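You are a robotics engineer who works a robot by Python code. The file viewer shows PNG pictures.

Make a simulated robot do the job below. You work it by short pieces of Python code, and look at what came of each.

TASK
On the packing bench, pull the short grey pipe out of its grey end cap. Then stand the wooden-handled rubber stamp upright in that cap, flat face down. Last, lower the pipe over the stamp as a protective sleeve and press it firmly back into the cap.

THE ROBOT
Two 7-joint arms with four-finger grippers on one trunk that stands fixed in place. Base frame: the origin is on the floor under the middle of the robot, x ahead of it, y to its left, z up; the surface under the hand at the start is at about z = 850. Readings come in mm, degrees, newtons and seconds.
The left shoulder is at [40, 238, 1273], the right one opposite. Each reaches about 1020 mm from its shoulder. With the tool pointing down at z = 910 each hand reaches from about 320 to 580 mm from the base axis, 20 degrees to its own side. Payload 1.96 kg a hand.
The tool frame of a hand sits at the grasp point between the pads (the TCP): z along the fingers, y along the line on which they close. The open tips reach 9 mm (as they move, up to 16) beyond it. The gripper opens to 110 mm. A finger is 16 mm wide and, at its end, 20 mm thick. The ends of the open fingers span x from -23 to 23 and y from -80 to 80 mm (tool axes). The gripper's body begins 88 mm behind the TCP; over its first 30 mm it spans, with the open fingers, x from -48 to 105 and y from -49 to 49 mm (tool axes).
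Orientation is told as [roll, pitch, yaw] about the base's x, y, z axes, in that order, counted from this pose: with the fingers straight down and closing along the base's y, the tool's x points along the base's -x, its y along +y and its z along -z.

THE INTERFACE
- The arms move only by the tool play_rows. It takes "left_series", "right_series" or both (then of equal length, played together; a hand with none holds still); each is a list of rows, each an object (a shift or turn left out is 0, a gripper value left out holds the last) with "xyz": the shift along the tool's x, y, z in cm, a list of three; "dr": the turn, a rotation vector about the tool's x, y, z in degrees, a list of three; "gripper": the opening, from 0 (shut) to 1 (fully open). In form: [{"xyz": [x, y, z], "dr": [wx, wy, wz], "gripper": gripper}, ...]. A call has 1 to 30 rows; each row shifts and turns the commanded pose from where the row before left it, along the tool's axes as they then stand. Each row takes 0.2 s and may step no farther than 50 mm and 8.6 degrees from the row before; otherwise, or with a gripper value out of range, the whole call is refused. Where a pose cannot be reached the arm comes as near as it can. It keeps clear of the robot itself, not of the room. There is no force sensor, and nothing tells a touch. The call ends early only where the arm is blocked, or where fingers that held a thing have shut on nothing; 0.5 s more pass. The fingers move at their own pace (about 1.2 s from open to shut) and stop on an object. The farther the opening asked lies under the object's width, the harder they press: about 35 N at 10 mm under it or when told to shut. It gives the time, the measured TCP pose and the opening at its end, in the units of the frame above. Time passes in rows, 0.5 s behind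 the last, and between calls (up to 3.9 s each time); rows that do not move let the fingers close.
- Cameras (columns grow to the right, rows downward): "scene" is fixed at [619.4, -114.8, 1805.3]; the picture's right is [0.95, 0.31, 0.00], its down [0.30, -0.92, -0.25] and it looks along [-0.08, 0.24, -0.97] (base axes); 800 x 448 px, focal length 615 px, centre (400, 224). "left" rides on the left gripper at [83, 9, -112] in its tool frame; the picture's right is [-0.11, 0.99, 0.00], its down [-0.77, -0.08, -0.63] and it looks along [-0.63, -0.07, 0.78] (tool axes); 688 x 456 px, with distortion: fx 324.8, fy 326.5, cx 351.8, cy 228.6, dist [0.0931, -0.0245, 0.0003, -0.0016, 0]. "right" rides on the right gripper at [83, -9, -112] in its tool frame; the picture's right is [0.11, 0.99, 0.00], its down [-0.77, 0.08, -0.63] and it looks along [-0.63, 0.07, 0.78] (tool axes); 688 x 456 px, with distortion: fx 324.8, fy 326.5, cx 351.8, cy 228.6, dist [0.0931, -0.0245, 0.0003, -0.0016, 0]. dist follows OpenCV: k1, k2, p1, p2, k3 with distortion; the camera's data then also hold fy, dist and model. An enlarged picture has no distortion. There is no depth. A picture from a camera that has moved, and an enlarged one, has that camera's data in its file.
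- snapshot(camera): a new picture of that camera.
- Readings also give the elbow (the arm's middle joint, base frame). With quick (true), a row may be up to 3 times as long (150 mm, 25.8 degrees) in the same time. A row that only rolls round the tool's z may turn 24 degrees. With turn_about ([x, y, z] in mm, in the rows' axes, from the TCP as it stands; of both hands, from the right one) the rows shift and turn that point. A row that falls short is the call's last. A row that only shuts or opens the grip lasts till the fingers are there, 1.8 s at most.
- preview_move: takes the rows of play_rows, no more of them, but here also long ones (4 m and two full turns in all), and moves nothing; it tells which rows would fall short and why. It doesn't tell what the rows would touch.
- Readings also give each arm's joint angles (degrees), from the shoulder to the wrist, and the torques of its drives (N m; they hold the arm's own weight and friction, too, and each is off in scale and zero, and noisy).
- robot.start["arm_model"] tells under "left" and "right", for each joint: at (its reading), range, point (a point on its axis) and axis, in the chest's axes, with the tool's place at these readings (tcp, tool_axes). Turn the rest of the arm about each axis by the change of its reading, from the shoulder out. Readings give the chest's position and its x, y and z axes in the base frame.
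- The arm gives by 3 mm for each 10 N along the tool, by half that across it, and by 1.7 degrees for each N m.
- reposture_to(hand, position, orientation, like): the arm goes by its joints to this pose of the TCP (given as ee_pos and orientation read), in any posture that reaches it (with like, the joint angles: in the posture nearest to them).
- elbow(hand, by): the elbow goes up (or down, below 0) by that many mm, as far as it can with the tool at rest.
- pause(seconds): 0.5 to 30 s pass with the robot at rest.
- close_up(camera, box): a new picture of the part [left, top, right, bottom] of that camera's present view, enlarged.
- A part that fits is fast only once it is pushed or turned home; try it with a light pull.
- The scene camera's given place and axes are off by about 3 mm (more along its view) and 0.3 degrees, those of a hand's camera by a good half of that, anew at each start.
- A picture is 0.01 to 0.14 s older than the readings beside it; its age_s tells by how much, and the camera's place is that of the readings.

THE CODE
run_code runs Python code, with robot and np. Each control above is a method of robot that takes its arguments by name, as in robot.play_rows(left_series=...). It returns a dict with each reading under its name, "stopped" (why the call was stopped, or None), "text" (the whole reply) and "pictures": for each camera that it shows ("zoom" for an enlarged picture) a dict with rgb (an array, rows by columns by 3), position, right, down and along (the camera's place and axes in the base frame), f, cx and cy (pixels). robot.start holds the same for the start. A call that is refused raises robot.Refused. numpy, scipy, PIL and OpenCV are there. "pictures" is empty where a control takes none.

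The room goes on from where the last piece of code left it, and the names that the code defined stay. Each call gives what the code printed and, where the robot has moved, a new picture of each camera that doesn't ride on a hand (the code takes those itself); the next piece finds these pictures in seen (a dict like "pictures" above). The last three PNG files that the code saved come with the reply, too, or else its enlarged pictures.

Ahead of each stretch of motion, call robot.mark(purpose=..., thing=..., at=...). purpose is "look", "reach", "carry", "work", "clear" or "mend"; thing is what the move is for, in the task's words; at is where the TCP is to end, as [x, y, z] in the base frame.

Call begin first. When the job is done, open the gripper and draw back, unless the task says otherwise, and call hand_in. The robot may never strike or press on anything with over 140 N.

Request:
begin()

```text
The code runs in /workdir/runs/start0.
t: 0.0
left_ee_pos: [622.0, 336.4, 1089.1]
left_orientation: [0.0, 0.0, -0.1]
left_opening: 110.0
left_joint angles: [86.1, 48.5, -77.2, 93.2, 131.3, -124.4, 87.7]
left_joint torques: [28.62, 0.66, 11.92, -0.95, 0.08, 0.23, 0.1]
left_elbow: [359.1, 547.5, 1259.6]
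right_ee_pos: [651.8, -311.4, 1077.8]
right_orientation: [-0.1, 0.1, -0.1]
right_opening: 110.1
right_joint angles: [88.5, 44.2, -82.5, 88.1, 128.9, -118.8, 84.0]
right_joint torques: [20.39, -0.89, 8.74, -0.59, -0.29, 0.09, -0.69]
right_elbow: [380.0, -522.6, 1267.1]
chest position: [0.1, -0.4, 1274.3]
chest axes: [[1.0, 0.0, 0.0], [0.0, 1.0, 0.0], [0.0, 0.0, 1.0]]
at 0 s; pictures: scene
```

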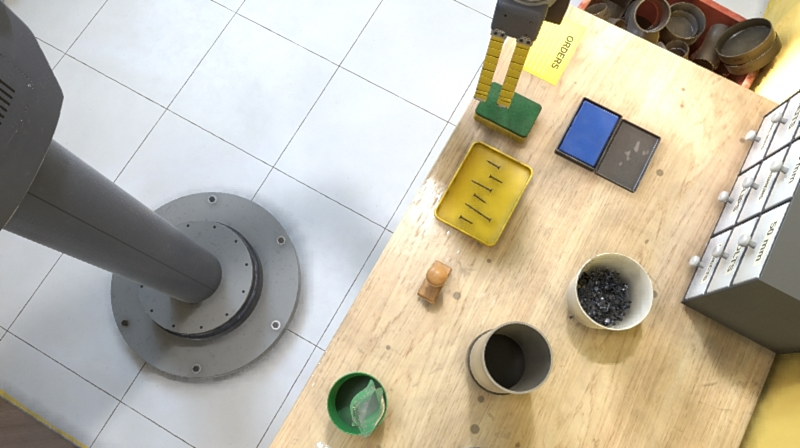

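```python
from PIL import Image
import json
print(robot.start.keys())
print(robot.start['arm_model'])
def save(p,name):
    Image.fromarray(np.asarray(p['rgb']).astype(np.uint8)).save(name)
sc=robot.start['pictures']['scene']
print({k:v for k,v in sc.items() if k!='rgb'})
z=robot.close_up(camera='scene',box=[400,240,600,420])
print(z['text'])
Z1=z['pictures']['zoom']; save(Z1,'z1.png')
print({k:v for k,v in Z1.items() if k!='rgb'},Z1['rgb'].shape)
L0=robot.snapshot(camera='left')['pictures']['left'];save(L0,'l0.png')
R0=robot.snapshot(camera='right')['pictures']['right'];save(R0,'r0.png')
print({k:v for k,v in R0.items() if k!='rgb'})
```

```text
dict_keys(['stopped', 'text', 't', 'left_ee_pos', 'left_orientation', 'left_opening', 'left_joint angles', 'left_joint torques', 'left_elbow', 'right_ee_pos', 'right_orientation', 'right_opening', 'right_joint angles', 'right_joint torques', 'right_elbow', 'chest position', 'chest axes', 'pictures', 'arm_model'])
{'left': {'at': [86.05, 48.49, -77.17, 93.21, 131.33, -124.38, 87.72], 'range': [[-66.0, 170.0], [-23.0, 147.0], [-147.0, 147.0], [2.0, 144.0], [-164.0, 164.0], [-164.0, 164.0], [-172.0, 172.0]], 'point': [[40.0, 161.1, 0.0], [40.0, 238.3, 0.0], [127.8, 337.7, -6.1], [357.2, 548.3, -14.5], [458.0, 496.3, 3.4], [622.7, 335.8, 43.9], [622.8, 335.8, -11.1]], 'axis': [[0.0, -1.0, 0.0], [0.0688, 0.0, 0.9976], [-0.6612, -0.7488, 0.0456], [0.0987, -0.1471, -0.9842], [-0.7055, 0.6872, -0.1735], [-0.8657, -0.0347, 0.4994], [-0.0009, -0.0005, 1.0]], 'slides': [False, False, False, False, False, False, False], 'tcp': [622.9, 335.9, -184.0], 'tool_axes': [[-1.0, -0.0001, -0.0009], [-0.0001, 1.0, 0.0005], [0.0009, 0.0005, -1.0]]}, 'right': {'at': [88.46, 44.23, -82.46, 88.12, 128.9, -118.84, 84.01], 'range': [[-66.0, 170.0], [-23.0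, 147.0], [-147.0, 147.0], [2.0, 144.0], [-164.0, 164.0], [-164.0, 164.0], [-172.0, 172.0]], 'point': [[40.0, -161.1, 0.0], [40.0, -238.3, 0.0], [135.1, -330.9, -2.6], [380.0, -523.5, -4.8], [481.8, -471.8, 6.7], [649.5, -311.3, 32.8], [649.5, -311.3, -22.2]], 'axis': [[0.0, -1.0, 0.0], [-0.027, 0.0, -0.9996], [0.7163, -0.6975, -0.0193], [-0.0647, -0.094, 0.9935], [0.7179, 0.6871, 0.1118], [0.8613, -0.0907, -0.4999], [0.0004, 0.0001, -1.0]], 'slides': [False, False, False, False, False, False, False], 'tcp': [649.6, -311.3, -195.0], 'tool_axes': [[-1.0, 0.0005, -0.0004], [0.0005, 1.0, 0.0001], [0.0004, 0.0001, -1.0]]}}
{'position': array([ 619.4, -114.8, 1805.3]), 'right': array([0.9516, 0.3072, 0.    ]), 'down': array([ 0.2971, -0.9203, -0.2543]), 'along': array([-0.0781,  0.242 , -0.9671]), 'f': 615.4, 'cx': 400.0, 'cy': 224.0, 'age_s': 0.047}
2.49 times; it has an f, cx and cy of its own
{'position': array([ 619.4, -114.8, 1805.3]), 'right': array([0.9516, 0.3072, 0.    ]), 'down': array([ 0.2971, -0.9203, -0.2543]), 'along': array([-0.0781,  0.242 , -0.9671]), 'f': 1531.7, 'cx': 151.1, 'cy': -39.8, 'age_s': 0.047} (448, 800, 3)
{'position': array([ 566.4, -321.3, 1190. ]), 'right': array([-1.054e-01,  9.945e-01, -4.000e-04]), 'down': array([0.7727, 0.0822, 0.6293]), 'along': array([ 0.6259,  0.0661, -0.7771]), 'f': 324.8, 'cx': 351.8, 'cy': 228.6, 'fy': 326.5, 'dist': array([ 0.0931, -0.0245,  0.0003, -0.0016,  0.    ]), 'model': 'radial', 'age_s': 0.05}
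at 0 s; pictures: z1.png, l0.png, r0.png
```

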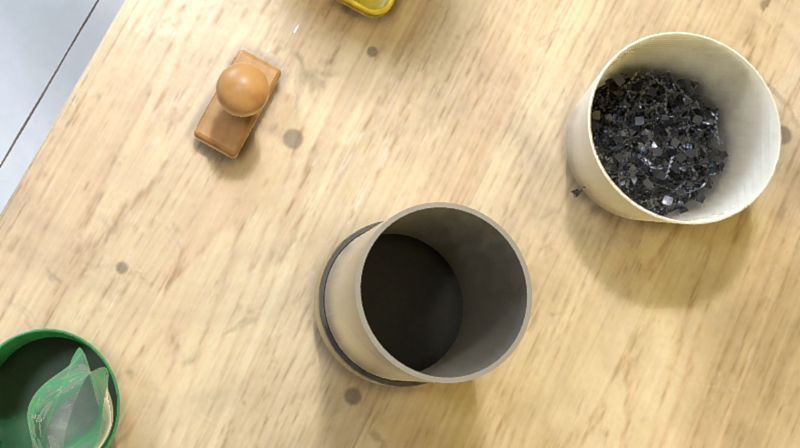

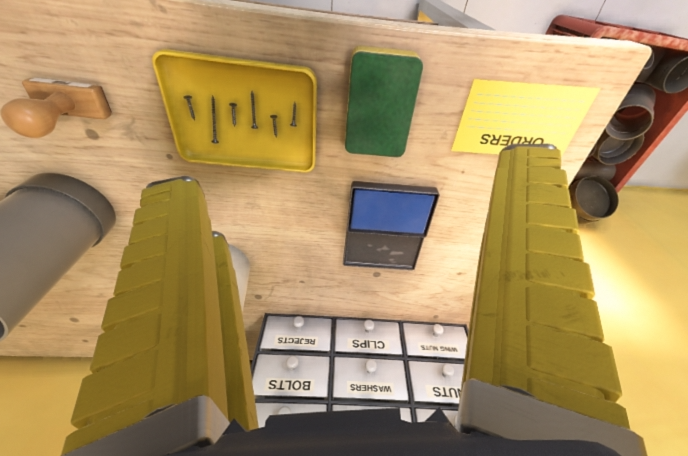

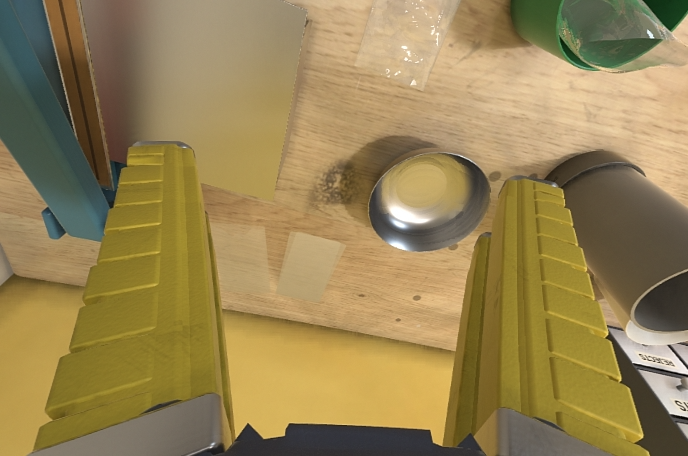

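```python
def zoom(cam,box,name):
    z=robot.close_up(camera=cam,box=box); p=z['pictures']['zoom']; save(p,name); print(name,z['text'],p['rgb'].shape); return p
ZL=zoom('left',[0,160,200,340],'zl.png')
ZR=zoom('right',[510,130,688,350],'zr.png')
ZS=zoom('scene',[445,315,578,400],'zs.png')
for p in (ZL,ZR,ZS): print({k:v for k,v in p.items() if k!='rgb'})
```

```text
zl.png 2.59 times; it has an f, cx and cy of its own (452, 688, 3)
zr.png 2.12 times; it has an f, cx and cy of its own (452, 688, 3)
zs.png 5.27 times; it has an f, cx and cy of its own (448, 800, 3)
{'position': array([ 540.2,  345. , 1200.8]), 'right': array([1.058e-01, 9.944e-01, 5.000e-04]), 'down': array([ 0.7719, -0.0825,  0.6304]), 'along': array([ 0.6269, -0.0663, -0.7762]), 'f': 842.5, 'cx': 867.1, 'cy': 172.9, 'age_s': 0.038}
{'position': array([ 566.4, -321.3, 1190. ]), 'right': array([-1.054e-01,  9.945e-01, -4.000e-04]), 'down': array([0.7727, 0.0822, 0.6293]), 'along': array([ 0.6259,  0.0661, -0.7771]), 'f': 689.4, 'cx': -21.8, 'cy': 203.1, 'age_s': 0.05}
{'position': array([ 619.4, -114.8, 1805.3]), 'right': array([0.9516, 0.3072, 0.    ]), 'down': array([ 0.2971, -0.9203, -0.2543]), 'along': array([-0.0781,  0.242 , -0.9671]), 'f': 3243.7, 'cx': -187.7, 'cy': -479.6, 'age_s': 0.047}
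at 0 s; pictures: zl.png, zr.png, zs.png
```

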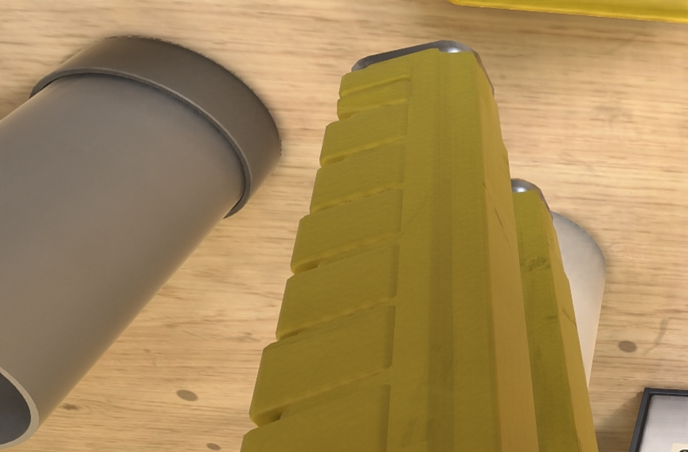

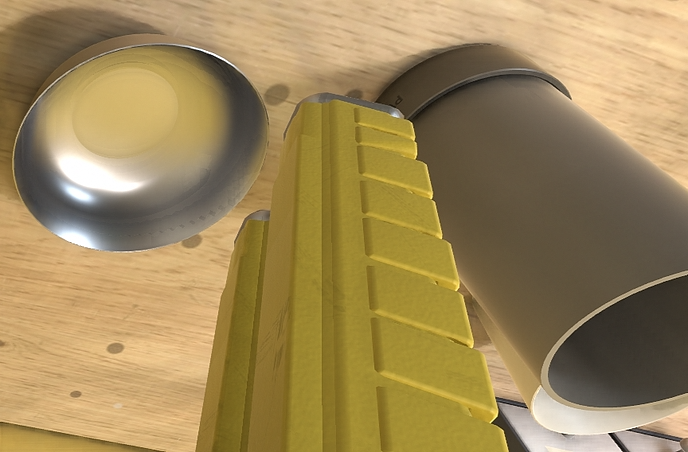

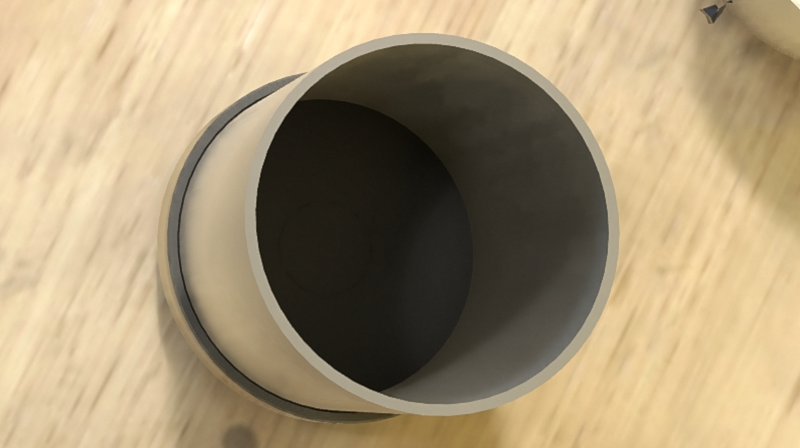

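```python
import cv2
from scipy.optimize import least_squares
from scipy.spatial.transform import Rotation as Rot
def proj(p,P):
    P=np.atleast_2d(np.array(P,float))-p['position']
    x=P@p['right'];y=P@p['down'];z=P@p['along']
    x=x/z;y=y/z
    if 'dist' in p:
        k1,k2,p1,p2,k3=p['dist'];r2=x*x+y*y
        s=1+k1*r2+k2*r2*r2+k3*r2**3
        x,y=x*s+2*p1*x*y+p2*(r2+2*x*x), y*s+p1*(r2+2*y*y)+2*p2*x*y
    return np.stack([p['f']*x+p['cx'],p.get('fy',p['f'])*y+p['cy']],1)
def ray(p,uv):
    u,v=uv
    if 'dist' in p:
        K=np.array([[p['f'],0,p['cx']],[0,p['fy'],p['cy']],[0,0,1]])
        x,y=cv2.undistortPoints(np.array([[[u,v]]],float),K,np.array(p['dist'],float))[0,0]
    else:
        x=(u-p['cx'])/p['f'];y=(v-p['cy'])/p.get('fy',p['f'])
    d=p['right']*x+p['down']*y+p['along'];return d/np.linalg.norm(d)
def atz(p,uv,z):
    d=ray(p,uv);return p['position']+d*(z-p['position'][2])/d[2]
def tri(obs):
    A=np.zeros((3,3));b=np.zeros(3)
    for p,uv in obs:
        d=ray(p,uv);M=np.eye(3)-np.outer(d,d);A+=M;b+=M@p['position']
    X=np.linalg.solve(A,b)
    return X,[np.round(proj(p,X)[0]-uv,1) for p,uv in obs]
def circ(c,r,z,n=360):
    t=np.linspace(0,2*np.pi,n);return np.stack([c[0]+r*np.cos(t),c[1]+r*np.sin(t),np.full(n,z)],1)
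def overlay(p,curves,name,scale=1):
    im=np.ascontiguousarray(np.asarray(p['rgb']).astype(np.uint8))
    if scale!=1: im=cv2.resize(im,None,fx=scale,fy=scale,interpolation=cv2.INTER_CUBIC)
    cols=[(255,0,0),(0,255,0),(0,128,255),(255,0,255),(0,255,255),(255,255,0)]
    for i,c in enumerate(curves):
        uv=(proj(p,c)+0.5)*scale-0.5
        for u in uv:
            if abs(u).max()<5000: cv2.circle(im,(int(round(u[0]*8)),int(round(u[1]*8))),6,cols[i%6],-1,cv2.LINE_AA,3)
    Image.fromarray(im).save(name)
def rad(p,pts,c,z): return np.array([np.linalg.norm(atz(p,u,z)[:2]-c) for u in pts])
topO=[(ZS,[(425,33),(619,228),(440,415),(246,215),(303,76),(565,92),(570,357),(304,362)]),(ZR,[(541,375),(600,306),(680,270),(600,410)]),(ZL,[(39,415),(20,380)])]
capT=[(ZS,[(168,240),(215,120),(290,75),(230,372),(330,421)]),(ZL,[(90,67),(170,88),(225,132),(251,183),(40,82)]),(ZR,[(500,68),(560,81),(440,90)])]
capB=[(ZL,[(130,36),(200,55),(250,88),(281,140)]),(ZR,[(480,43),(420,63),(390,84)]),(ZS,[(158,245)])]
def res(q):
    c=q[:2];r,zt,R,zc,zb=q[2:]
    o=[]
    for p,pts in topO:o+=list(rad(p,pts,c,zt)-r)
    for p,pts in capT:o+=list(rad(p,pts,c,zc)-R)
    for p,pts in capB:o+=list(rad(p,pts,c,zb)-R)
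    return o
s=least_squares(res,[760,-30,45,1000,50,880,850]);print(s.x,np.round(s.fun,1))
q=s.x
cur=[circ(q,q[2],q[3],90),circ(q,q[4],q[5],90),circ(q,q[4],q[6],90)]
overlay(ZS,cur,'a.png');overlay(ZL,cur,'b.png');overlay(ZR,cur,'c.png')
```

```text
[ 751.09988346  -31.9038172    44.67837249 1012.97665514   49.43631103
  877.91298115  851.0432753 ] [-3.2 -2.5  3.3  2.4  0.1 -3.5  0.2  5.1 -3.6 -4.  -1.3  0.7  2.2  4.2
  2.  -1.2 -3.5  2.5  2.3 -0.6  1.5 -0.1 -0.  -2.9 -0.2  0.6 -1.7 -0.3
  1.   2.2  1.1 -0.  -2.3 -2.5  2.1]
at 0 s; pictures: a.png, b.png, c.png
```

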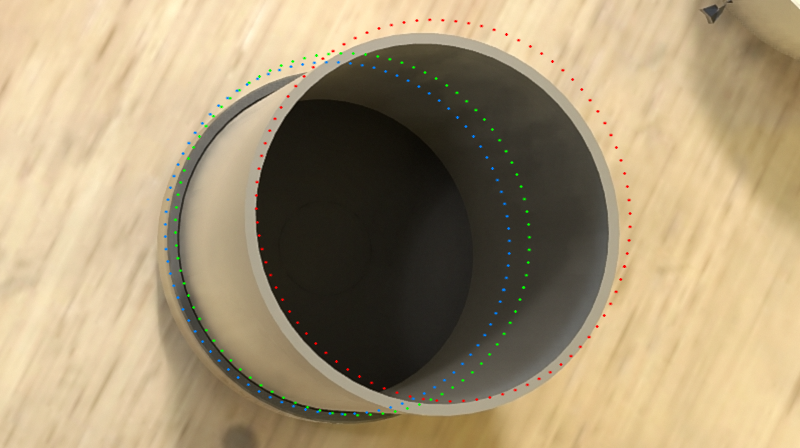

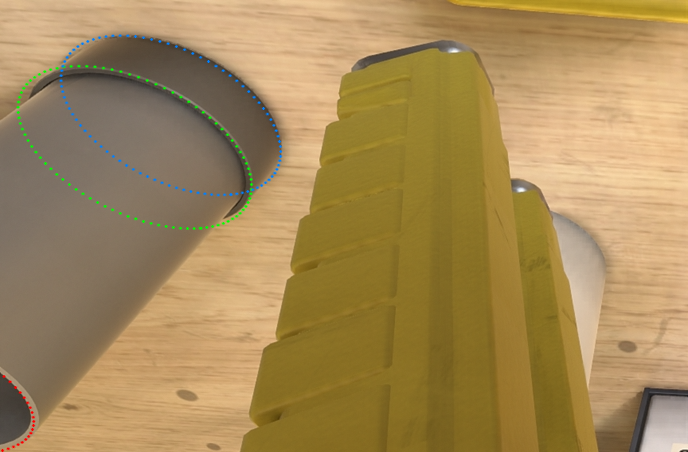

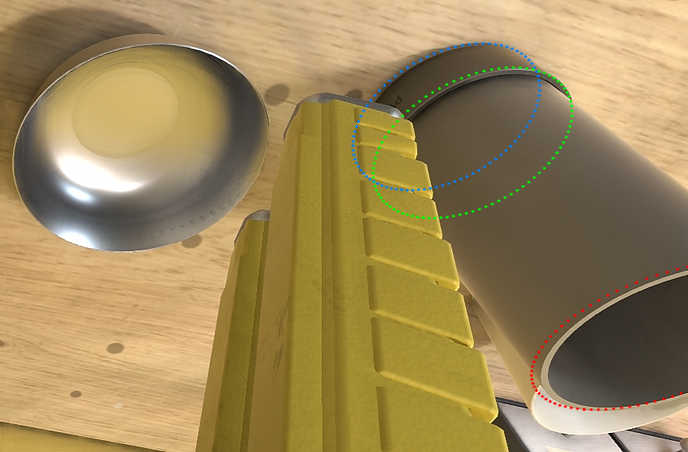

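```python
ZG=zoom('scene',[440,0,620,125],'zg.png')
ZT=zoom('scene',[370,245,503,320],'zt.png')
ZTL=zoom('left',[0,55,130,160],'ztl.png')
```

```text
zg.png 3.58 times; it has an f, cx and cy of its own (448, 800, 3)
zt.png 5.97 times; it has an f, cx and cy of its own (448, 800, 3)
ztl.png 4.51 times; it has an f, cx and cy of its own (452, 688, 3)
at 0 s; pictures: zg.png, zt.png, ztl.png
```

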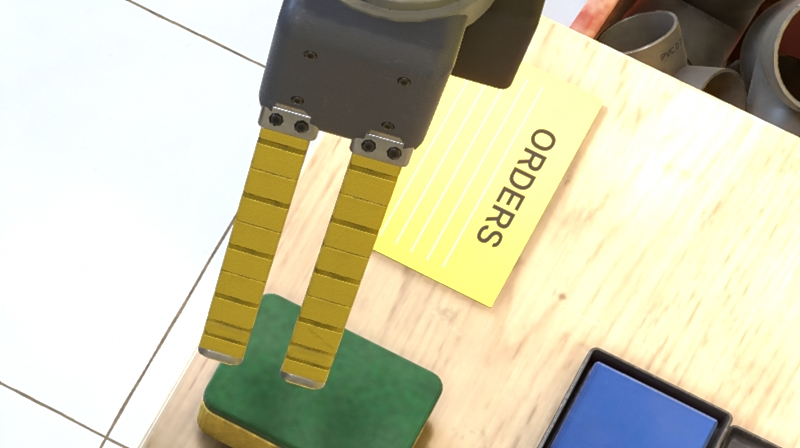

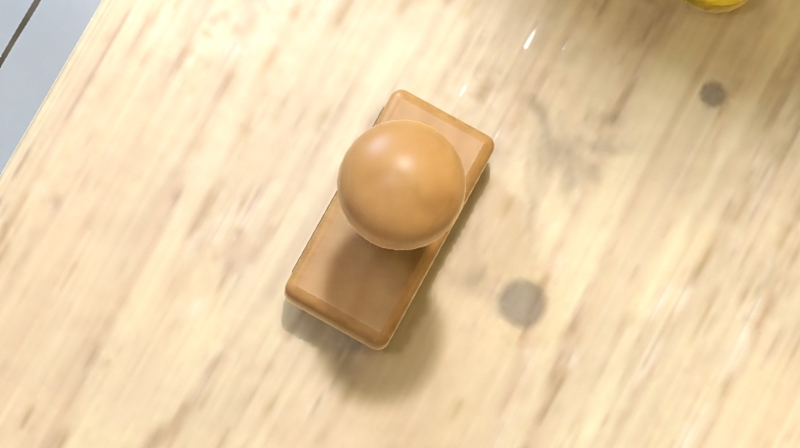

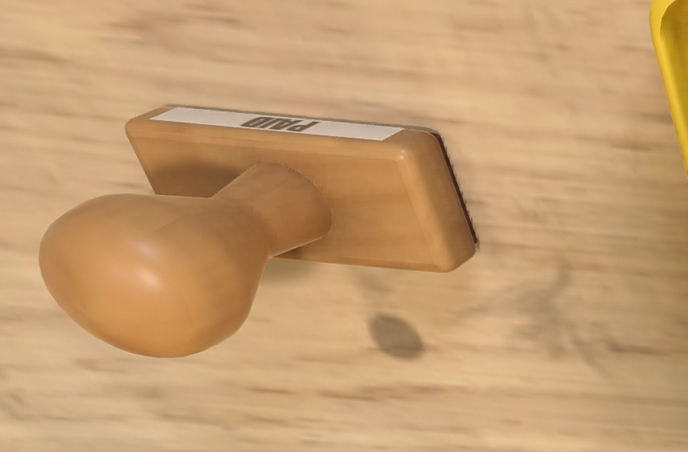

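```python
np.set_printoptions(precision=1,suppress=True,linewidth=150)
print('knot',tri([(ZT,(521,303)),(ZTL,(396,336))]))
print('knob',tri([(ZT,(401,185)),(ZTL,(152,273))]))
print('c1',tri([(ZT,(400,93)),(ZTL,(402,153))]))
print('c2',tri([(ZT,(490,142)),(ZTL,(445,270))]))
print('c3',tri([(ZT,(288,290)),(ZTL,(127,127))]))
for u in [(398,89),(495,140),(383,349),(284,291)]: print(atz(ZT,u,866))
def aty(p,uv,y,ax=1):
    d=ray(p,uv);return p['position']+d*(y-p['position'][ax])/d[ax]
tcp=np.array(robot.start['left_ee_pos'])
for n,u,y in [('tipA',(199,350),-80),('tipA2',(243,362),-80),('tipB',(281,374),-80),('tipB2',(325,386),-80),('baseA',(261,127),-49),('baseB',(402,168),-49),('bodyL',(260,100),-45),('bodyR',(420,145),-45),('bodyTL',(283,0),-45),('bodyTR',(466,20),-45),('cam',(510,88),-10)]:
    print(n,aty(ZG,u,tcp[1]+y)-tcp)
print('hand cam, plane tool x=+23')
for u in [(200,185),(207,220),(228,400),(145,188),(75,400),(503,150),(480,290),(463,380),(560,152),(618,390)]:
    print(u,aty(L0,u,tcp[0]-23,0)-tcp)
print('plane x=-7')
for u in [(222,235),(235,280),(256,425)]:
    print(u,aty(L0,u,tcp[0]+7,0)-tcp)
print('things')
for n,u,z in [('edge1',(272,447),850),('edge2',(440,157),850),('green',(357,403),930),('white top',(614,291),960),('white bot',(598,298),850),('tray',(490,246),865),('cab',(684,303),850),('cab2',(775,352),850)]:
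    print(n,atz(sc,u,z))
for n,u,z in [('bowl',(430,200),880),('bowl l',(369,210),880),('bowl r',(490,190),880),('bag',(410,40),850),('plate',(275,200),860),('plate2',(305,8),860),('green bot',(513,20),850),('teal',(60,220),900)]:
    print(n,atz(R0,u,z))
ZF=zoom('left',[40,120,660,456],'zf.png')
ZGr=zoom('right',[490,0,688,110],'zgr.png')
ZGs=zoom('scene',[290,355,520,448],'zgs.png')
```

```text
knot (array([664.2,  43.4, 842.3]), [array([8.1, 0.1]), array([-6.5, -7.4])])
knob (array([624.6,  52.3, 903.3]), [array([7.6, 0.5]), array([-7.9, -8.4])])
c1 (array([617.4,  83.8, 858.4]), [array([7.6, 0.5]), array([-6.8, -8.6])])
c2 (array([643.8,  78.6, 859. ]), [array([8.5, 0.2]), array([-7.1, -8.6])])
c3 (array([605.3,  25.3, 858.1]), [array([8.7, 1. ]), array([-8.7, -9.9])])
[614.8  82.6 866. ]
[642.6  77.5 866. ]
[630.9  16.7 866. ]
[602.4  23.2 866. ]
tipA [-22.3 -80.   -9.7]
tipA2 [ -5.9 -80.   -9.1]
tipB [  8.3 -80.   -9.8]
tipB2 [ 24.6 -80.   -9.1]
baseA [-22.4 -49.   88.2]
baseB [ 24.3 -49.   87.7]
bodyL [-25.1 -45.   96.3]
bodyR [ 27.3 -45.   96.4]
bodyTL [-25.8 -45.  148.3]
bodyTR [ 26.4 -45.  162. ]
cam [ 50.1 -10.   87.1]
hand cam, plane tool x=+23
(200, 185) [-23.  -54.2   5.9]
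(207, 220) [-23.  -43.8  28.6]
(228, 400) [-23.  -19.9  84.3]
(145, 188) [-23.  -75.1   4.8]
(75, 400) [-23.  -48.8  82. ]
(503, 150) [-23.   57.1   1.5]
(480, 290) [-23.   30.7  63.9]
(463, 380) [-23.   21.9  83.1]
(560, 152) [-23.   73.3   7.2]
(618, 390) [-23.   45.3  85.2]
plane x=-7
(222, 235) [  7.  -59.3  -1.4]
(235, 280) [  7.  -45.4  26.7]
(256, 425) [  7.  -25.1  76.8]
things
edge1 [ 467.6 -254.9  850. ]
edge2 [570.  253.5 850. ]
green [ 570.5 -154.4  930. ]
white top [861.7  96.5 960. ]
white bot [872.  105.6 850. ]
tray [688.5 129.9 865. ]
cab [1000.8  139.   850. ]
cab2 [1147.2  107.9  850. ]
bowl [ 765.1 -210.6  880. ]
bowl l [ 786.2 -277.8  880. ]
bowl r [ 745.6 -148.7  880. ]
bag [ 618.5 -263.   850. ]
plate [ 797.8 -390.6  860. ]
plate2 [ 604.4 -356.1  860. ]
green bot [ 596.6 -178.2  850. ]
teal [ 821.  -606.7  900. ]
zf.png 1.18 times; it has an f, cx and cy of its own (452, 688, 3)
zgr.png 3.76 times; it has an f, cx and cy of its own (452, 688, 3)
zgs.png 3.48 times; it has an f, cx and cy of its own (448, 800, 3)
at 0 s; pictures: zf.png, zgr.png, zgs.png
```

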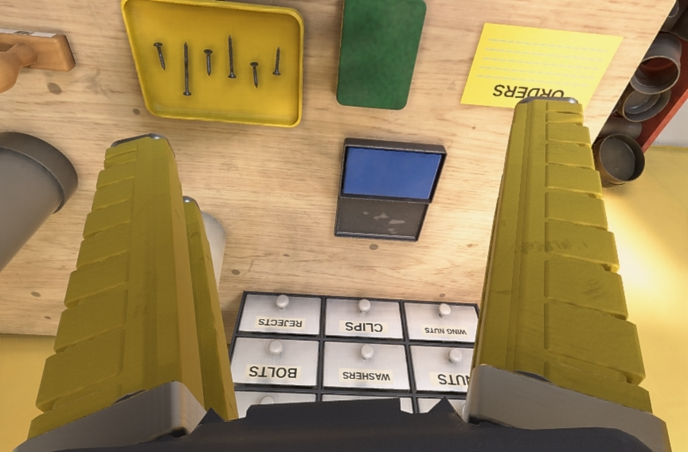

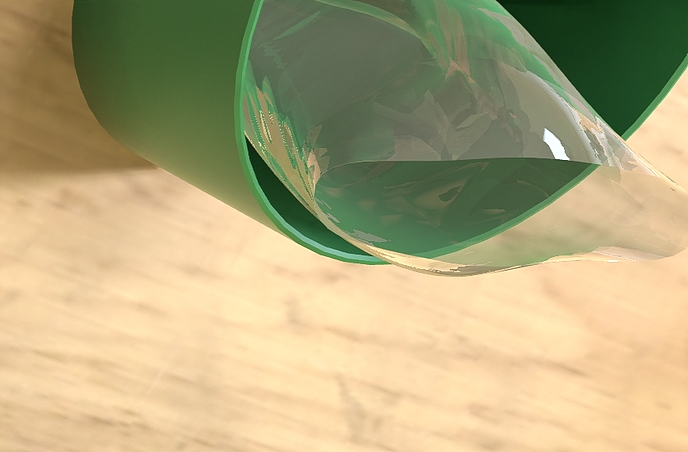

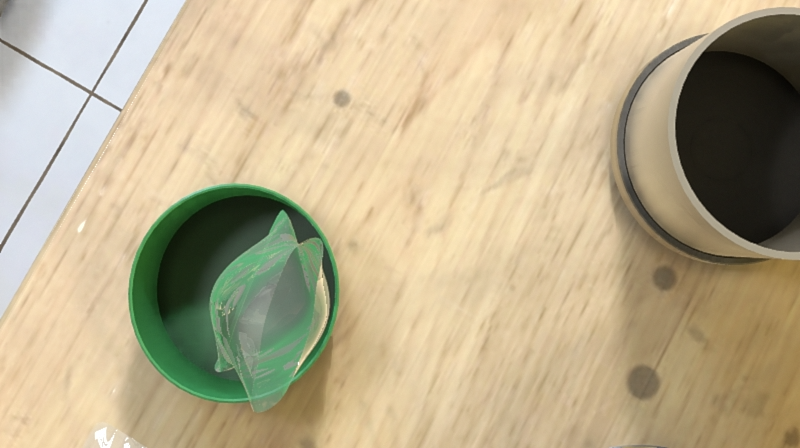

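```python
AM=robot.start['arm_model']; CH=np.array(robot.start['chest position'])
R00=np.diag([-1.,1,-1])
def ori2R(o): return Rot.from_euler('xyz',o,degrees=True).as_matrix()@R00
def R2ori(R): return Rot.from_matrix(R@R00.T).as_euler('xyz',degrees=True)
def fk(h,qq,pts=False):
    m=AM[h];R=np.eye(3);t=np.zeros(3);P=[];A=[]
    for i in range(7):
        a=np.array(m['axis'][i]);a/=np.linalg.norm(a);p=np.array(m['point'][i])
        P.append(R@p+t+CH);A.append(R@a)
        Ri=Rot.from_rotvec(a*np.radians(qq[i]-m['at'][i])).as_matrix()
        t=R@(p-Ri@p)+t;R=R@Ri
    T=R@np.array(m['tcp'])+t+CH;RT=R@np.array(m['tool_axes']).T
    return (T,RT,np.array(P),np.array(A)) if pts else (T,RT)
def jac(h,qq):
    T,RT,P,A=fk(h,qq,True)
    return np.vstack([np.cross(A,T-P).T,A.T])
def side(bearing,tilt):
    b=np.radians(bearing);a=np.radians(tilt)
    hh=-np.array([np.cos(b),np.sin(b),0]);k=np.array([0,0,1.])
    z=np.cos(a)*hh-np.sin(a)*k;x=np.sin(a)*hh+np.cos(a)*k
    return np.stack([x,np.cross(z,x),z],1)
def ik(h,T,R,q0,w=0.02):
    lo,hi=np.array(AM[h]['range']).T
    def f(qq):
        t,r=fk(h,qq);return np.r_[t-T,5*np.degrees(Rot.from_matrix(r@R.T).as_rotvec()),w*(qq-q0)]
    s=least_squares(f,np.clip(q0,lo+1.1,hi-1.1),bounds=(lo+1,hi-1));return s.x,np.linalg.norm(s.fun[:6])
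ST=robot.start
def pose(h): return np.array(ST[h+'_ee_pos']),ori2R(ST[h+'_orientation'])
def longrow(T0,R0,T1,R1): return {'xyz':list(R0.T@(T1-T0)/10),'dr':list(np.degrees(Rot.from_matrix(R0.T@R1).as_rotvec()))}
C=np.array([750.,-33,0])
rng=np.random.default_rng(0)
def sols(h,T,R,n=25):
    lo,hi=np.array(AM[h]['range']).T;out=[]
    q0=np.array(ST[h+'_joint angles'])
    for i in range(n):
        qs=q0.copy()
        if i: qs[4:]=rng.uniform(lo[4:],hi[4:])
        qq,e=ik(h,T,R,qs,w=np.array([.02]*4+[.001]*3))
        if e<1 and not any(np.abs(qq-o)[4:].max()<25 for o in out): out.append(qq)
    return out
for h,b,a,z in [('left',100,15,882),('left',115,15,882),('left',180,15,882),('right',255,0,980),('right',240,0,980)]:
    R=side(b,a);T=C+[0,0,z]+12*np.array([np.cos(np.radians(b)),np.sin(np.radians(b)),0])
    print(h,b,a,R2ori(R))
    for qq in sols(h,T,R,12): print('   ',qq,fk(h,qq,True)[2][3:6].round().tolist())
    r=robot.preview_move(**{h+'_series':[longrow(*pose(h),T,R)]});print(r['text'])
```

```text
left 100 15 [ -0.  75. 100.]
    [ 58.2  16.3 -74.3  46.6 163.  -56.2  95.9] [[413.0, 332.0, 1053.0], [516.0, 307.0, 1008.0], [710.0, 196.0, 941.0]]
    [  62.3   17.   -86.5   46.6  -31.3   53.6 -119.6] [[424.0, 336.0, 1075.0], [525.0, 310.0, 1026.0], [710.0, 196.0, 941.0]]
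    [  67.8   16.6 -102.4   46.6 -163.   -52.6   79.1] [[439.0, 333.0, 1104.0], [537.0, 308.0, 1051.0], [710.0, 196.0, 941.0]]
every row is in reach
left 115 15 [ -0.  75. 115.]
    [ 57.7  23.1 -82.3  65.4 163.  -23.4  87.8] [[398.0, 381.0, 1054.0], [491.0, 333.0, 1009.0], [652.0, 177.0, 941.0]]
    [  61.2   23.3  -89.5   65.4  -12.4   22.2 -115.2] [[408.0, 383.0, 1072.0], [499.0, 334.0, 1023.0], [652.0, 177.0, 941.0]]
    [  64.9   23.1  -97.3   65.4 -163.   -22.4   63. ] [[418.0, 382.0, 1092.0], [507.0, 333.0, 1038.0], [652.0, 177.0, 941.0]]
every row is in reach
left 180 15 [  0.  75. 180.]
    [ 57.6   9.9 -94.   81.4   6.8 -87.6 -54.7] [[412.0, 281.0, 1036.0], [464.0, 188.0, 994.0], [518.0, -33.0, 941.0]]
    [ 57.4   9.9 -93.6  81.4 135.4  87.4  73.8] [[411.0, 281.0, 1034.0], [463.0, 188.0, 993.0], [518.0, -33.0, 941.0]]
every row is in reach
solution.py:74: UserWarning: Gimbal lock detected. Setting third angle to zero since it is not possible to uniquely determine all angles.
right 255 0 [105.  90.   0.]
    [ 51.5  24.9 -57.1  61.2 163.  -55.3  97.5] [[375.0, -400.0, 1031.0], [482.0, -373.0, 1002.0], [688.0, -265.0, 980.0]]
    [  66.6   28.6  -92.3   61.2   -2.    51.6 -135.3] [[411.0, -422.0, 1112.0], [511.0, -390.0, 1066.0], [688.0, -265.0, 980.0]]
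    [  52.8  -21.3   60.3   61.2  163.   137.  -147.4] [[387.0, -105.0, 1032.0], [492.0, -140.0, 1002.0], [688.0, -265.0, 980.0]]
    [  66.5   28.6  -92.1   61.2 -154.9  -51.6   72. ] [[410.0, -422.0, 1112.0], [511.0, -390.0, 1065.0], [688.0, -265.0, 980.0]]
every row is in reach
right 240 0 [120.  90.   0.]
    [ 48.9  30.2 -62.5  77.  163.  -24.3  84. ] [[349.0, -436.0, 1025.0], [450.0, -389.0, 998.0], [630.0, -241.0, 980.0]]
    [  65.9   33.2  -94.4   77.    35.1   28.3 -158.5] [[394.0, -454.0, 1113.0], [484.0, -402.0, 1065.0], [630.0, -241.0, 980.0]]
    [  66.2   33.2  -94.9   77.  -129.6  -28.5   35.4] [[394.0, -453.0, 1115.0], [484.0, -402.0, 1066.0], [630.0, -241.0, 980.0]]
every row is in reach
at 0 s; pictures: scene
```

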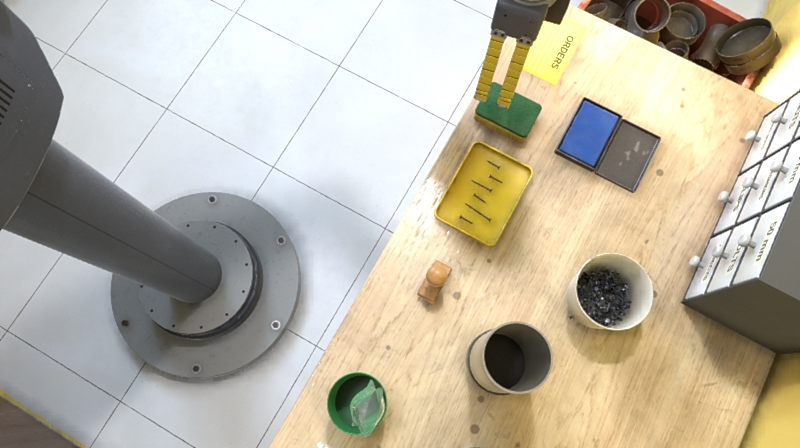

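```python
ZE=zoom('right',[0,0,330,260],'ze.png')
print({k:v for k,v in ZE.items() if k!='rgb'})
for u in [(0,0),(45,0),(0,130),(50,205),(105,240),(100,200),(55,0),(80,0),(95,185),(112,180),(130,140),(305,8),(275,200),(200,183)]:
    print(u,[atz(R0,u,z).round().tolist() for z in (850,900,950,1000,1050)])
print(r.keys())
```

```text
ze.png 1.81 times; it has an f, cx and cy of its own (452, 688, 3)
{'position': array([ 566.4, -321.3, 1190. ]), 'right': array([-0.1,  1. , -0. ]), 'down': array([0.8, 0.1, 0.6]), 'along': array([ 0.6,  0.1, -0.8]), 'f': 586.7, 'cx': 603.9, 'cy': 395.8, 'age_s': 0.05}
(0, 0) [[633.0, -602.0, 850.0], [623.0, -561.0, 900.0], [613.0, -520.0, 950.0], [604.0, -478.0, 1000.0], [594.0, -437.0, 1050.0]]
(45, 0) [[628.0, -567.0, 850.0], [619.0, -531.0, 900.0], [610.0, -495.0, 950.0], [601.0, -459.0, 1000.0], [592.0, -422.0, 1050.0]]
(0, 130) [[750.0, -663.0, 850.0], [723.0, -612.0, 900.0], [696.0, -562.0, 950.0], [669.0, -512.0, 1000.0], [642.0, -462.0, 1050.0]]
(50, 205) [[842.0, -657.0, 850.0], [802.0, -608.0, 900.0], [761.0, -558.0, 950.0], [721.0, -509.0, 1000.0], [680.0, -460.0, 1050.0]]
(105, 240) [[894.0, -615.0, 850.0], [846.0, -572.0, 900.0], [798.0, -529.0, 950.0], [749.0, -486.0, 1000.0], [701.0, -442.0, 1050.0]]
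(100, 200) [[828.0, -599.0, 850.0], [790.0, -558.0, 900.0], [751.0, -517.0, 950.0], [713.0, -476.0, 1000.0], [674.0, -436.0, 1050.0]]
(55, 0) [[627.0, -559.0, 850.0], [618.0, -524.0, 900.0], [609.0, -489.0, 950.0], [600.0, -454.0, 1000.0], [591.0, -419.0, 1050.0]]
(80, 0) [[625.0, -539.0, 850.0], [616.0, -507.0, 900.0], [607.0, -475.0, 950.0], [599.0, -443.0, 1000.0], [590.0, -411.0, 1050.0]]
(95, 185) [[807.0, -596.0, 850.0], [772.0, -556.0, 900.0], [736.0, -516.0, 950.0], [701.0, -475.0, 1000.0], [666.0, -435.0, 1050.0]]
(112, 180) [[798.0, -576.0, 850.0], [764.0, -538.0, 900.0], [730.0, -501.0, 950.0], [696.0, -463.0, 1000.0], [662.0, -426.0, 1050.0]]
(130, 140) [[745.0, -540.0, 850.0], [719.0, -508.0, 900.0], [692.0, -476.0, 950.0], [666.0, -444.0, 1000.0], [640.0, -412.0, 1050.0]]
(305, 8) [[606.0, -357.0, 850.0], [600.0, -352.0, 900.0], [594.0, -347.0, 950.0], [588.0, -341.0, 1000.0], [583.0, -336.0, 1050.0]]
(275, 200) [[805.0, -393.0, 850.0], [770.0, -382.0, 900.0], [735.0, -372.0, 950.0], [700.0, -361.0, 1000.0], [665.0, -351.0, 1050.0]]
(200, 183) [[790.0, -479.0, 850.0], [757.0, -456.0, 900.0], [724.0, -433.0, 950.0], [692.0, -409.0, 1000.0], [659.0, -386.0, 1050.0]]
dict_keys(['stopped', 'text', 'every row is in reach', 'pictures'])
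at 0 s; pictures: ze.png
```

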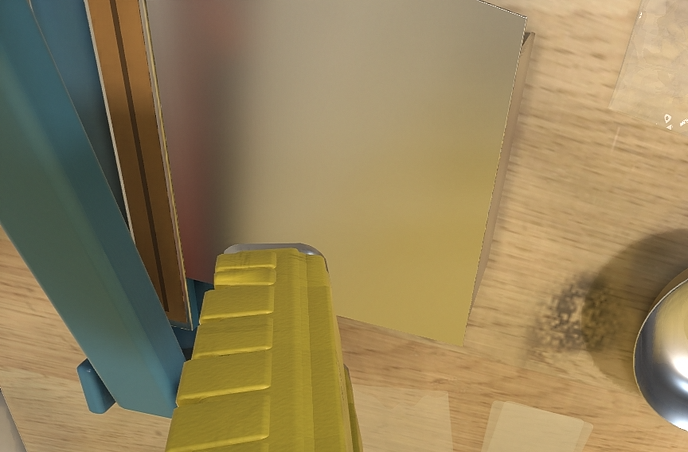

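```python
print('bag',tri([(ZGr,(315,195)),(ZGs,(255,412))]))
gs=[(130,295),(235,184),(340,285),(230,401),(165,215),(165,372)];gr=[(235,90),(250,10),(262,205),(310,250),(370,264),(640,125),(685,65)]
s=least_squares(lambda q:np.r_[rad(ZGs,gs,q[:2],q[3])-q[2],rad(ZGr,gr,q[:2],q[3])-q[2]],[570,-154,40,930]);print('green',s.x,s.fun)
def ik_el(h,T,R,q0,ez):
    lo,hi=np.array(AM[h]['range']).T
    def f(qq):
        t,r,P,A=fk(h,qq,True);return np.r_[t-T,5*np.degrees(Rot.from_matrix(r@R.T).as_rotvec()),0.02*(P[3][2]-ez)]
    s=least_squares(f,np.clip(q0,lo+1.1,hi-1.1),bounds=(lo+1,hi-1));return s.x,np.linalg.norm(s.fun[:6])
def u(b): return np.array([np.cos(np.radians(b)),np.sin(np.radians(b)),0])
q0=np.array(ST['right_joint angles'])
for b in (245,255):
  for d,z in ((12,975),(90,1050)):
    for qs in ([66.6,28.6,-92.3,61.2,-2,51.6,-135.3],[66.5,28.6,-92.1,61.2,-154.9,-51.6,72],[51.5,24.9,-57.1,61.2,163,-55.3,97.5]):
      qq=np.array(qs)
      for ez in (1120,1180,1240):
        qq,e=ik_el('right',C+[0,0,z]+d*u(b),side(b,0),qq,ez)
        print(b,d,ez,qq,round(e,1),fk('right',qq,True)[2][3:6].round().tolist())
```

```text
bag (array([ 595.4, -190. ,  979.1]), [array([ 4.2, -5.5]), array([2.1, 1.3])])
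green [ 571.7 -153.4   40.   942.1] [ 0.6  0.2  0.7  0.5 -0.3 -0.1 -0.4 -0.2 -0.5  0.   0.1 -0.  -0.5]
245 12 1120 [  67.5   31.7  -97.2   71.7   23.8   36.2 -150. ] 0.0 [[402.0, -444.0, 1120.0], [495.0, -399.0, 1069.0], [649.0, -250.0, 975.0]]
245 12 1180 [  78.8   28.4 -120.3   71.7   48.3   47.6 -168.4] 0.0 [[432.0, -424.0, 1180.0], [518.0, -384.0, 1115.0], [649.0, -250.0, 975.0]]
245 12 1240 [  80.8   27.3 -124.6   71.7   51.9   50.4 -171. ] 0.0 [[438.0, -417.0, 1191.0], [522.0, -379.0, 1123.0], [649.0, -250.0, 975.0]]
245 12 1120 [  67.5   31.7  -97.2   71.7 -137.6  -36.3   48.5] 0.0 [[402.0, -444.0, 1120.0], [495.0, -399.0, 1069.0], [649.0, -250.0, 975.0]]
245 12 1180 [  78.8   28.4 -120.3   71.7 -106.7  -47.6   36.4] 0.0 [[432.0, -424.0, 1180.0], [518.0, -384.0, 1115.0], [649.0, -250.0, 975.0]]
245 12 1240 [  89.1   19.6 -146.    71.7  -77.7  -66.2   35.6] 0.0 [[463.0, -370.0, 1240.0], [541.0, -343.0, 1161.0], [649.0, -250.0, 975.0]]
245 12 1120 [ 49.4  28.7 -61.1  71.7 163.  -34.7  88.4] 0.0 [[356.0, -426.0, 1025.0], [459.0, -385.0, 996.0], [649.0, -250.0, 975.0]]
245 12 1180 [ 49.5  28.7 -61.1  71.7 163.  -34.7  88.4] 0.1 [[356.0, -426.0, 1025.0], [459.0, -386.0, 996.0], [649.0, -250.0, 975.0]]
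245 12 1240 [ 49.5  28.7 -61.2  71.7 163.  -34.7  88.4] 0.1 [[356.0, -426.0, 1025.0], [459.0, -386.0, 996.0], [649.0, -250.0, 975.0]]
245 90 1120 [  62.    44.   -78.9   86.1   -4.8   29.  -121.4] 0.0 [[344.0, -522.0, 1120.0], [444.0, -475.0, 1090.0], [616.0, -321.0, 1050.0]]
245 90 1180 [  74.9   44.  -100.3   86.1   26.2   33.5 -147.2] 0.0 [[368.0, -523.0, 1180.0], [462.0, -475.0, 1135.0], [616.0, -321.0, 1050.0]]
245 90 1240 [  87.3   40.5 -121.7   86.1   47.    44.1 -165.5] 0.0 [[394.0, -505.0, 1240.0], [481.0, -461.0, 1179.0], [616.0, -321.0, 1050.0]]
245 90 1120 [  64.6   44.2  -83.1   86.1 -163.   -29.3   68. ] 0.0 [[349.0, -524.0, 1132.0], [448.0, -476.0, 1099.0], [616.0, -321.0, 1050.0]]
245 90 1180 [  74.9   44.  -100.3   86.1 -136.6  -33.5   49.9] 0.0 [[368.0, -523.0, 1180.0], [462.0, -475.0, 1135.0], [616.0, -321.0, 1050.0]]
245 90 1240 [  87.3   40.5 -121.8   86.1 -110.1  -44.1   37.3] 0.0 [[394.0, -505.0, 1240.0], [481.0, -461.0, 1179.0], [616.0, -321.0, 1050.0]]
245 90 1120 [ 52.4  41.4 -62.3  86.1 163.  -31.2  95.4] 0.0 [[328.0, -510.0, 1072.0], [432.0, -465.0, 1055.0], [616.0, -321.0, 1050.0]]
245 90 1180 [ 52.4  41.4 -62.3  86.1 163.  -31.2  95.4] 0.1 [[328.0, -510.0, 1072.0], [432.0, -465.0, 1055.0], [616.0, -321.0, 1050.0]]
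245 90 1240 [ 52.4  41.5 -62.3  86.1 163.  -31.2  95.4] 0.1 [[328.0, -510.0, 1072.0], [432.0, -465.0, 1055.0], [616.0, -321.0, 1050.0]]
255 12 1120 [  68.2   28.2  -96.8   60.5    3.2   52.8 -139. ] 0.0 [[415.0, -419.0, 1120.0], [514.0, -388.0, 1070.0], [688.0, -265.0, 975.0]]
255 12 1180 [  79.4   24.5 -123.6   60.5   30.8   61.5 -156.9] 0.0 [[444.0, -397.0, 1180.0], [537.0, -371.0, 1118.0], [688.0, -265.0, 975.0]]
255 12 1240 [  86.7   17.7 -146.    60.5   48.9   74.3 -168.7] 0.0 [[465.0, -355.0, 1223.0], [554.0, -338.0, 1152.0], [688.0, -265.0, 975.0]]
255 12 1120 [  68.2   28.2  -96.8   60.5 -148.9  -52.8   68.9] 0.0 [[415.0, -419.0, 1120.0], [514.0, -388.0, 1070.0], [688.0, -265.0, 975.0]]
255 12 1180 [  79.4   24.5 -123.6   60.5 -116.   -61.5   56.2] 0.0 [[444.0, -397.0, 1180.0], [537.0, -371.0, 1118.0], [688.0, -265.0, 975.0]]
255 12 1240 [  86.7   17.7 -146.    60.5  -89.5  -74.4   52.8] 0.0 [[465.0, -355.0, 1223.0], [554.0, -338.0, 1152.0], [688.0, -265.0, 975.0]]
255 12 1120 [ 51.2  24.6 -56.8  60.5 163.  -55.9  97.2] 0.0 [[374.0, -397.0, 1029.0], [482.0, -372.0, 998.0], [688.0, -265.0, 975.0]]
255 12 1180 [ 51.2  24.6 -56.8  60.5 163.  -55.9  97.2] 0.1 [[374.0, -397.0, 1029.0], [482.0, -372.0, 998.0], [688.0, -265.0, 975.0]]
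255 12 1240 [ 51.2  24.6 -56.8  60.5 163.  -55.9  97.2] 0.1 [[374.0, -397.0, 1029.0], [482.0, -372.0, 998.0], [688.0, -265.0, 975.0]]
255 90 1120 [  63.6   39.5  -77.2   72.9  -20.5   50.4 -118. ] 0.0 [[368.0, -495.0, 1120.0], [474.0, -464.0, 1091.0], [668.0, -340.0, 1050.0]]
255 90 1180 [  75.8   39.7 -100.4   72.9    5.1   51.8 -135.6] 0.0 [[389.0, -496.0, 1180.0], [490.0, -465.0, 1137.0], [668.0, -340.0, 1050.0]]
255 90 1240 [  87.6   35.9 -124.2   72.9   27.3   59.8 -152.7] 0.0 [[414.0, -476.0, 1240.0], [509.0, -449.0, 1182.0], [668.0, -340.0, 1050.0]]
255 90 1120 [  68.7   40.   -86.9   72.9 -163.   -50.2   81.1] 0.0 [[376.0, -498.0, 1145.0], [481.0, -466.0, 1110.0], [668.0, -340.0, 1050.0]]
255 90 1180 [  75.8   39.7 -100.4   72.9 -147.5  -51.8   71.7] 0.0 [[389.0, -496.0, 1180.0], [490.0, -465.0, 1137.0], [668.0, -340.0, 1050.0]]
255 90 1240 [  87.6   35.9 -124.2   72.9 -120.6  -59.8   59.3] 0.0 [[414.0, -476.0, 1240.0], [509.0, -449.0, 1182.0], [668.0, -340.0, 1050.0]]
255 90 1120 [ 52.9  35.8 -55.4  72.9 163.  -55.1 105.5] 0.0 [[351.0, -475.0, 1063.0], [461.0, -449.0, 1047.0], [668.0, -340.0, 1050.0]]
255 90 1180 [ 52.9  35.8 -55.5  72.9 163.  -55.1 105.5] 0.1 [[351.0, -475.0, 1063.0], [461.0, -449.0, 1047.0], [668.0, -340.0, 1050.0]]
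255 90 1240 [ 53.   35.8 -55.5  72.9 163.  -55.  105.5] 0.1 [[351.0, -475.0, 1063.0], [461.0, -449.0, 1048.0], [668.0, -340.0, 1050.0]]
at 0 s; pictures: none, as the robot has not moved
```

```python
def jpath(h,qa,qb,n=10):
    for s in np.linspace(0,1,n+1):
        T,R,P,A=fk(h,qa+(qb-qa)*s,True)
        print('  ',T.round(),'z',np.round(R[:,2]*100).astype(int),'x',np.round(R[:,0]*100).astype(int),'wr',P[5].round(),'el',P[3].round())
for qs in ([75.8,39.7,-100.4,72.9,5.1,51.8,-135.6],[87.6,35.9,-124.2,72.9,-120.6,-59.8,59.3]):
    qq,e=ik_el('right',C+[0,0,1040]+100*u(252),side(252,0),np.array(qs),1210);print(qq,e)
    jpath('right',q0,qq)
def track(h,qq,poses,n=10,show=2):
    lo,hi=np.array(AM[h]['range']).T
    for T1,R1 in poses:
        T0,R0_=fk(h,qq);w=Rot.from_matrix(R0_.T@R1).as_rotvec()
        for i in range(1,n+1):
            qq,e=ik(h,T0+(T1-T0)*i/n,R0_@Rot.from_rotvec(w*i/n).as_matrix(),qq,0.01)
            if i%show==0: print('  ',qq,round(e,1),fk(h,qq,True)[2][3:6].round().tolist())
        print()
    return qq
print('right cart');track('right',q0,[(C+[0,0,1040]+100*u(252),side(252,0))],20)
S=np.array([623,50,0.])
print('left cart');_=track('left',np.array(ST['left_joint angles']),[(C+[0,0,960]+110*u(100),side(100,15)),(C+[0,0,882]+12*u(100),side(100,15)),(C+[0,0,960]+90*u(100),side(105,25)),(S+[0,0,910],side(120,45)),(C+[0,0,915],side(120,45))],20,5)
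```

```text
[  81.8   40.2 -113.8   76.6   22.8   51.5 -148.9] 3.7071962101221184e-13
   [ 650. -311. 1079.] z [   0    0 -100] x [-100    0    0] wr [ 650. -311. 1307.] el [ 380. -524. 1270.]
   [ 684. -293. 1054.] z [ 12   8 -99] x [-96 -24 -14] wr [ 656. -311. 1279.] el [ 382. -521. 1264.]
   [ 723. -278. 1035.] z [ 28  15 -95] x [-82 -48 -31] wr [ 660. -312. 1252.] el [ 384. -519. 1258.]
   [ 763. -265. 1025.] z [ 44  21 -87] x [-55 -71 -45] wr [ 663. -313. 1224.] el [ 386. -516. 1252.]
   [ 798. -251. 1023.] z [ 58  28 -76] x [-18 -87 -46] wr [ 665. -315. 1196.] el [ 387. -514. 1246.]
   [ 822. -234. 1027.] z [ 69  37 -62] x [ 22 -93 -30] wr [ 665. -318. 1169.] el [ 388. -512. 1240.]
   [ 833. -213. 1035.] z [ 74  48 -47] x [ 54 -84   0] wr [ 664. -322. 1142.] el [ 389. -509. 1234.]
   [ 828. -188. 1042.] z [ 73  61 -32] x [ 68 -63  36] wr [ 662. -326. 1115.] el [ 390. -507. 1228.]
   [ 806. -163. 1047.] z [ 65  74 -19] x [ 62 -36  70] wr [ 658. -332. 1090.] el [ 391. -505. 1222.]
   [ 768. -142. 1046.] z [50 86 -8] x [ 36 -12  93] wr [ 654. -338. 1064.] el [ 392. -503. 1216.]
   [ 719. -128. 1040.] z [31 95  0] x [  0   0 100] wr [ 649. -345. 1040.] el [ 392. -501. 1210.]
[  81.8   40.2 -113.8   76.6 -130.1  -51.5   58.2] 6.12832842983768e-13
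   [ 650. -311. 1079.] z [   0    0 -100] x [-100    0    0] wr [ 650. -311. 1307.] el [ 380. -524. 1270.]
   [ 716. -371. 1068.] z [ 26 -26 -93] x [-96   1 -28] wr [ 656. -311. 1279.] el [ 382. -521. 1264.]
   [ 774. -422. 1088.] z [ 50 -49 -72] x [-85 -12 -51] wr [ 660. -312. 1252.] el [ 384. -519. 1258.]
   [ 819. -451. 1133.] z [ 69 -61 -40] x [-68 -35 -64] wr [ 663. -313. 1224.] el [ 386. -516. 1252.]
   [ 849. -448. 1188.] z [ 81 -59  -3] x [-48 -62 -62] wr [ 665. -315. 1196.] el [ 387. -514. 1246.]
   [ 861. -412. 1238.] z [ 86 -41  30] x [-26 -86 -44] wr [ 665. -318. 1169.] el [ 388. -512. 1240.]
   [ 854. -348. 1264.] z [ 84 -12  54] x [ -6 -99 -12] wr [ 664. -322. 1142.] el [ 390. -509. 1234.]
   [ 832. -271. 1257.] z [75 24 62] x [  8 -96  27] wr [ 662. -326. 1115.] el [ 390. -507. 1228.]
   [ 797. -199. 1212.] z [61 58 54] x [ 15 -75  64] wr [ 658. -332. 1089.] el [ 391. -505. 1222.]
   [ 757. -148. 1136.] z [45 84 31] x [ 12 -41  90] wr [ 654. -338. 1064.] el [ 392. -503. 1216.]
   [ 719. -128. 1040.] z [31 95  0] x [  0   0 100] wr [ 649. -345. 1040.] el [ 392. -501. 1210.]
right cart
   [  87.7   42.4  -82.    80.9  136.4 -116.5   86.4] 0.0 [[389.0, -513.0, 1265.0], [495.0, -471.0, 1275.0], [678.0, -327.0, 1300.0]]
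   [  86.2   40.9  -81.2   74.4  143.3 -113.9   88.8] 0.0 [[395.0, -504.0, 1256.0], [505.0, -472.0, 1264.0], [700.0, -345.0, 1285.0]]
   [  84.1   39.9  -80.    69.1  149.6 -110.8   91.3] 0.0 [[399.0, -497.0, 1243.0], [512.0, -474.0, 1247.0], [716.0, -362.0, 1264.0]]
   [  81.4   39.2  -78.3   65.3  155.1 -106.7   93.7] 0.0 [[400.0, -494.0, 1226.0], [514.0, -476.0, 1227.0], [725.0, -377.0, 1238.0]]
   [  78.    39.1  -76.3   63.3  159.5 -101.    96. ] 0.0 [[398.0, -493.0, 1206.0], [511.0, -480.0, 1202.0], [726.0, -388.0, 1207.0]]
   [ 74.1  39.3 -74.   63.3 162.8 -93.6  97.9] 0.0 [[391.0, -495.0, 1184.0], [505.0, -483.0, 1175.0], [721.0, -394.0, 1173.0]]
   [ 68.   39.3 -67.9  65.  163.  -85.6 101. ] 0.0 [[380.0, -495.0, 1150.0], [494.0, -483.0, 1139.0], [710.0, -394.0, 1138.0]]
   [ 62.2  39.3 -63.2  68.1 163.  -75.1 102.6] 0.0 [[367.0, -496.0, 1119.0], [479.0, -480.0, 1105.0], [693.0, -385.0, 1103.0]]
   [ 56.6  39.  -59.6  72.1 163.  -62.8 103. ] 0.0 [[351.0, -495.0, 1089.0], [463.0, -473.0, 1073.0], [672.0, -369.0, 1070.0]]
   [ 51.2  38.1 -56.3  76.6 163.  -49.3 102.3] 0.0 [[336.0, -490.0, 1059.0], [446.0, -460.0, 1042.0], [649.0, -345.0, 1040.0]]

left cart
   [  82.6   41.7  -77.1   77.4  142.  -115.6   96.2] 0.0 [[390.0, 508.0, 1236.0], [499.0, 473.0, 1245.0], [690.0, 341.0, 1271.0]]
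   [  75.9   36.9  -74.    66.3  149.4 -103.1  102.7] 0.0 [[404.0, 478.0, 1192.0], [517.0, 456.0, 1189.0], [723.0, 348.0, 1197.0]]
   [ 67.   33.6 -69.3  62.4 152.6 -84.4 107.8] 0.0 [[400.0, 457.0, 1134.0], [512.0, 437.0, 1118.0], [722.0, 336.0, 1108.0]]
   [ 57.   30.  -64.5  64.2 152.7 -59.1 110.7] 0.0 [[382.0, 433.0, 1069.0], [490.0, 406.0, 1043.0], [693.0, 292.0, 1019.0]]

   [ 56.3  26.7 -64.6  61.  152.  -58.5 108.8] 0.0 [[388.0, 410.0, 1059.0], [495.0, 382.0, 1029.0], [697.0, 268.0, 999.0]]
   [ 55.6  23.1 -64.5  57.1 151.5 -58.3 106.7] 0.0 [[394.0, 384.0, 1049.0], [500.0, 357.0, 1016.0], [701.0, 244.0, 980.0]]
   [ 55.   19.3 -64.2  52.4 151.4 -58.6 104.4] 0.0 [[399.0, 356.0, 1041.0], [504.0, 330.0, 1003.0], [705.0, 220.0, 960.0]]
   [ 54.7  15.1 -63.7  46.6 151.7 -59.6 101.7] 0.0 [[404.0, 324.0, 1035.0], [508.0, 301.0, 992.0], [710.0, 196.0, 941.0]]

   [ 56.1  20.  -66.8  55.  148.3 -54.4 107. ] 0.0 [[401.0, 361.0, 1048.0], [506.0, 331.0, 1011.0], [702.0, 211.0, 970.0]]
   [ 58.3  24.4 -69.9  61.7 145.2 -50.4 112.3] 0.0 [[400.0, 392.0, 1065.0], [504.0, 357.0, 1034.0], [695.0, 226.0, 999.0]]
   [ 61.   28.3 -73.1  67.3 142.3 -47.4 117.6] 0.0 [[399.0, 420.0, 1087.0], [503.0, 380.0, 1059.0], [688.0, 241.0, 1028.0]]
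   [ 64.2  31.8 -76.3  72.1 139.5 -45.2 122.9] 0.0 [[397.0, 444.0, 1110.0], [500.0, 401.0, 1085.0], [681.0, 255.0, 1056.0]]

   [ 68.3  35.4 -86.1  81.9 128.5 -34.  134.5] 0.0 [[394.0, 467.0, 1136.0], [489.0, 410.0, 1106.0], [644.0, 241.0, 1061.0]]
   [  76.3   36.9 -100.4   90.2  113.8  -22.7  151.6] 0.0 [[402.0, 477.0, 1180.0], [485.0, 410.0, 1139.0], [609.0, 226.0, 1066.0]]
   [  98.7   26.7 -138.6   97.4  105.5    6.   166.8] 0.0 [[444.0, 417.0, 1311.0], [507.0, 359.0, 1234.0], [575.0, 209.0, 1069.0]]
   [ 103.    21.8 -146.   103.5  147.7   13.7  128.5] 0.0 [[453.0, 385.0, 1341.0], [504.0, 328.0, 1255.0], [542.0, 190.0, 1071.0]]

   [ 101.3   19.4 -143.3   97.   149.3    8.6  130.9] 0.0 [[461.0, 366.0, 1332.0], [519.0, 309.0, 1251.0], [574.0, 169.0, 1072.0]]
   [  99.4   17.  -140.4   89.9  150.8    3.2  132.9] 0.0 [[468.0, 347.0, 1319.0], [533.0, 290.0, 1244.0], [606.0, 148.0, 1074.0]]
   [  97.1   14.5 -137.4   82.1  152.5   -2.7  134.5] 0.0 [[474.0, 327.0, 1304.0], [547.0, 271.0, 1235.0], [638.0, 127.0, 1075.0]]
   [  94.4   11.7 -134.2   73.3  154.3   -9.2  135.6] 0.0 [[479.0, 304.0, 1285.0], [560.0, 250.0, 1224.0], [669.0, 107.0, 1076.0]]
at 0 s; pictures: none, as the robot has not moved
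```

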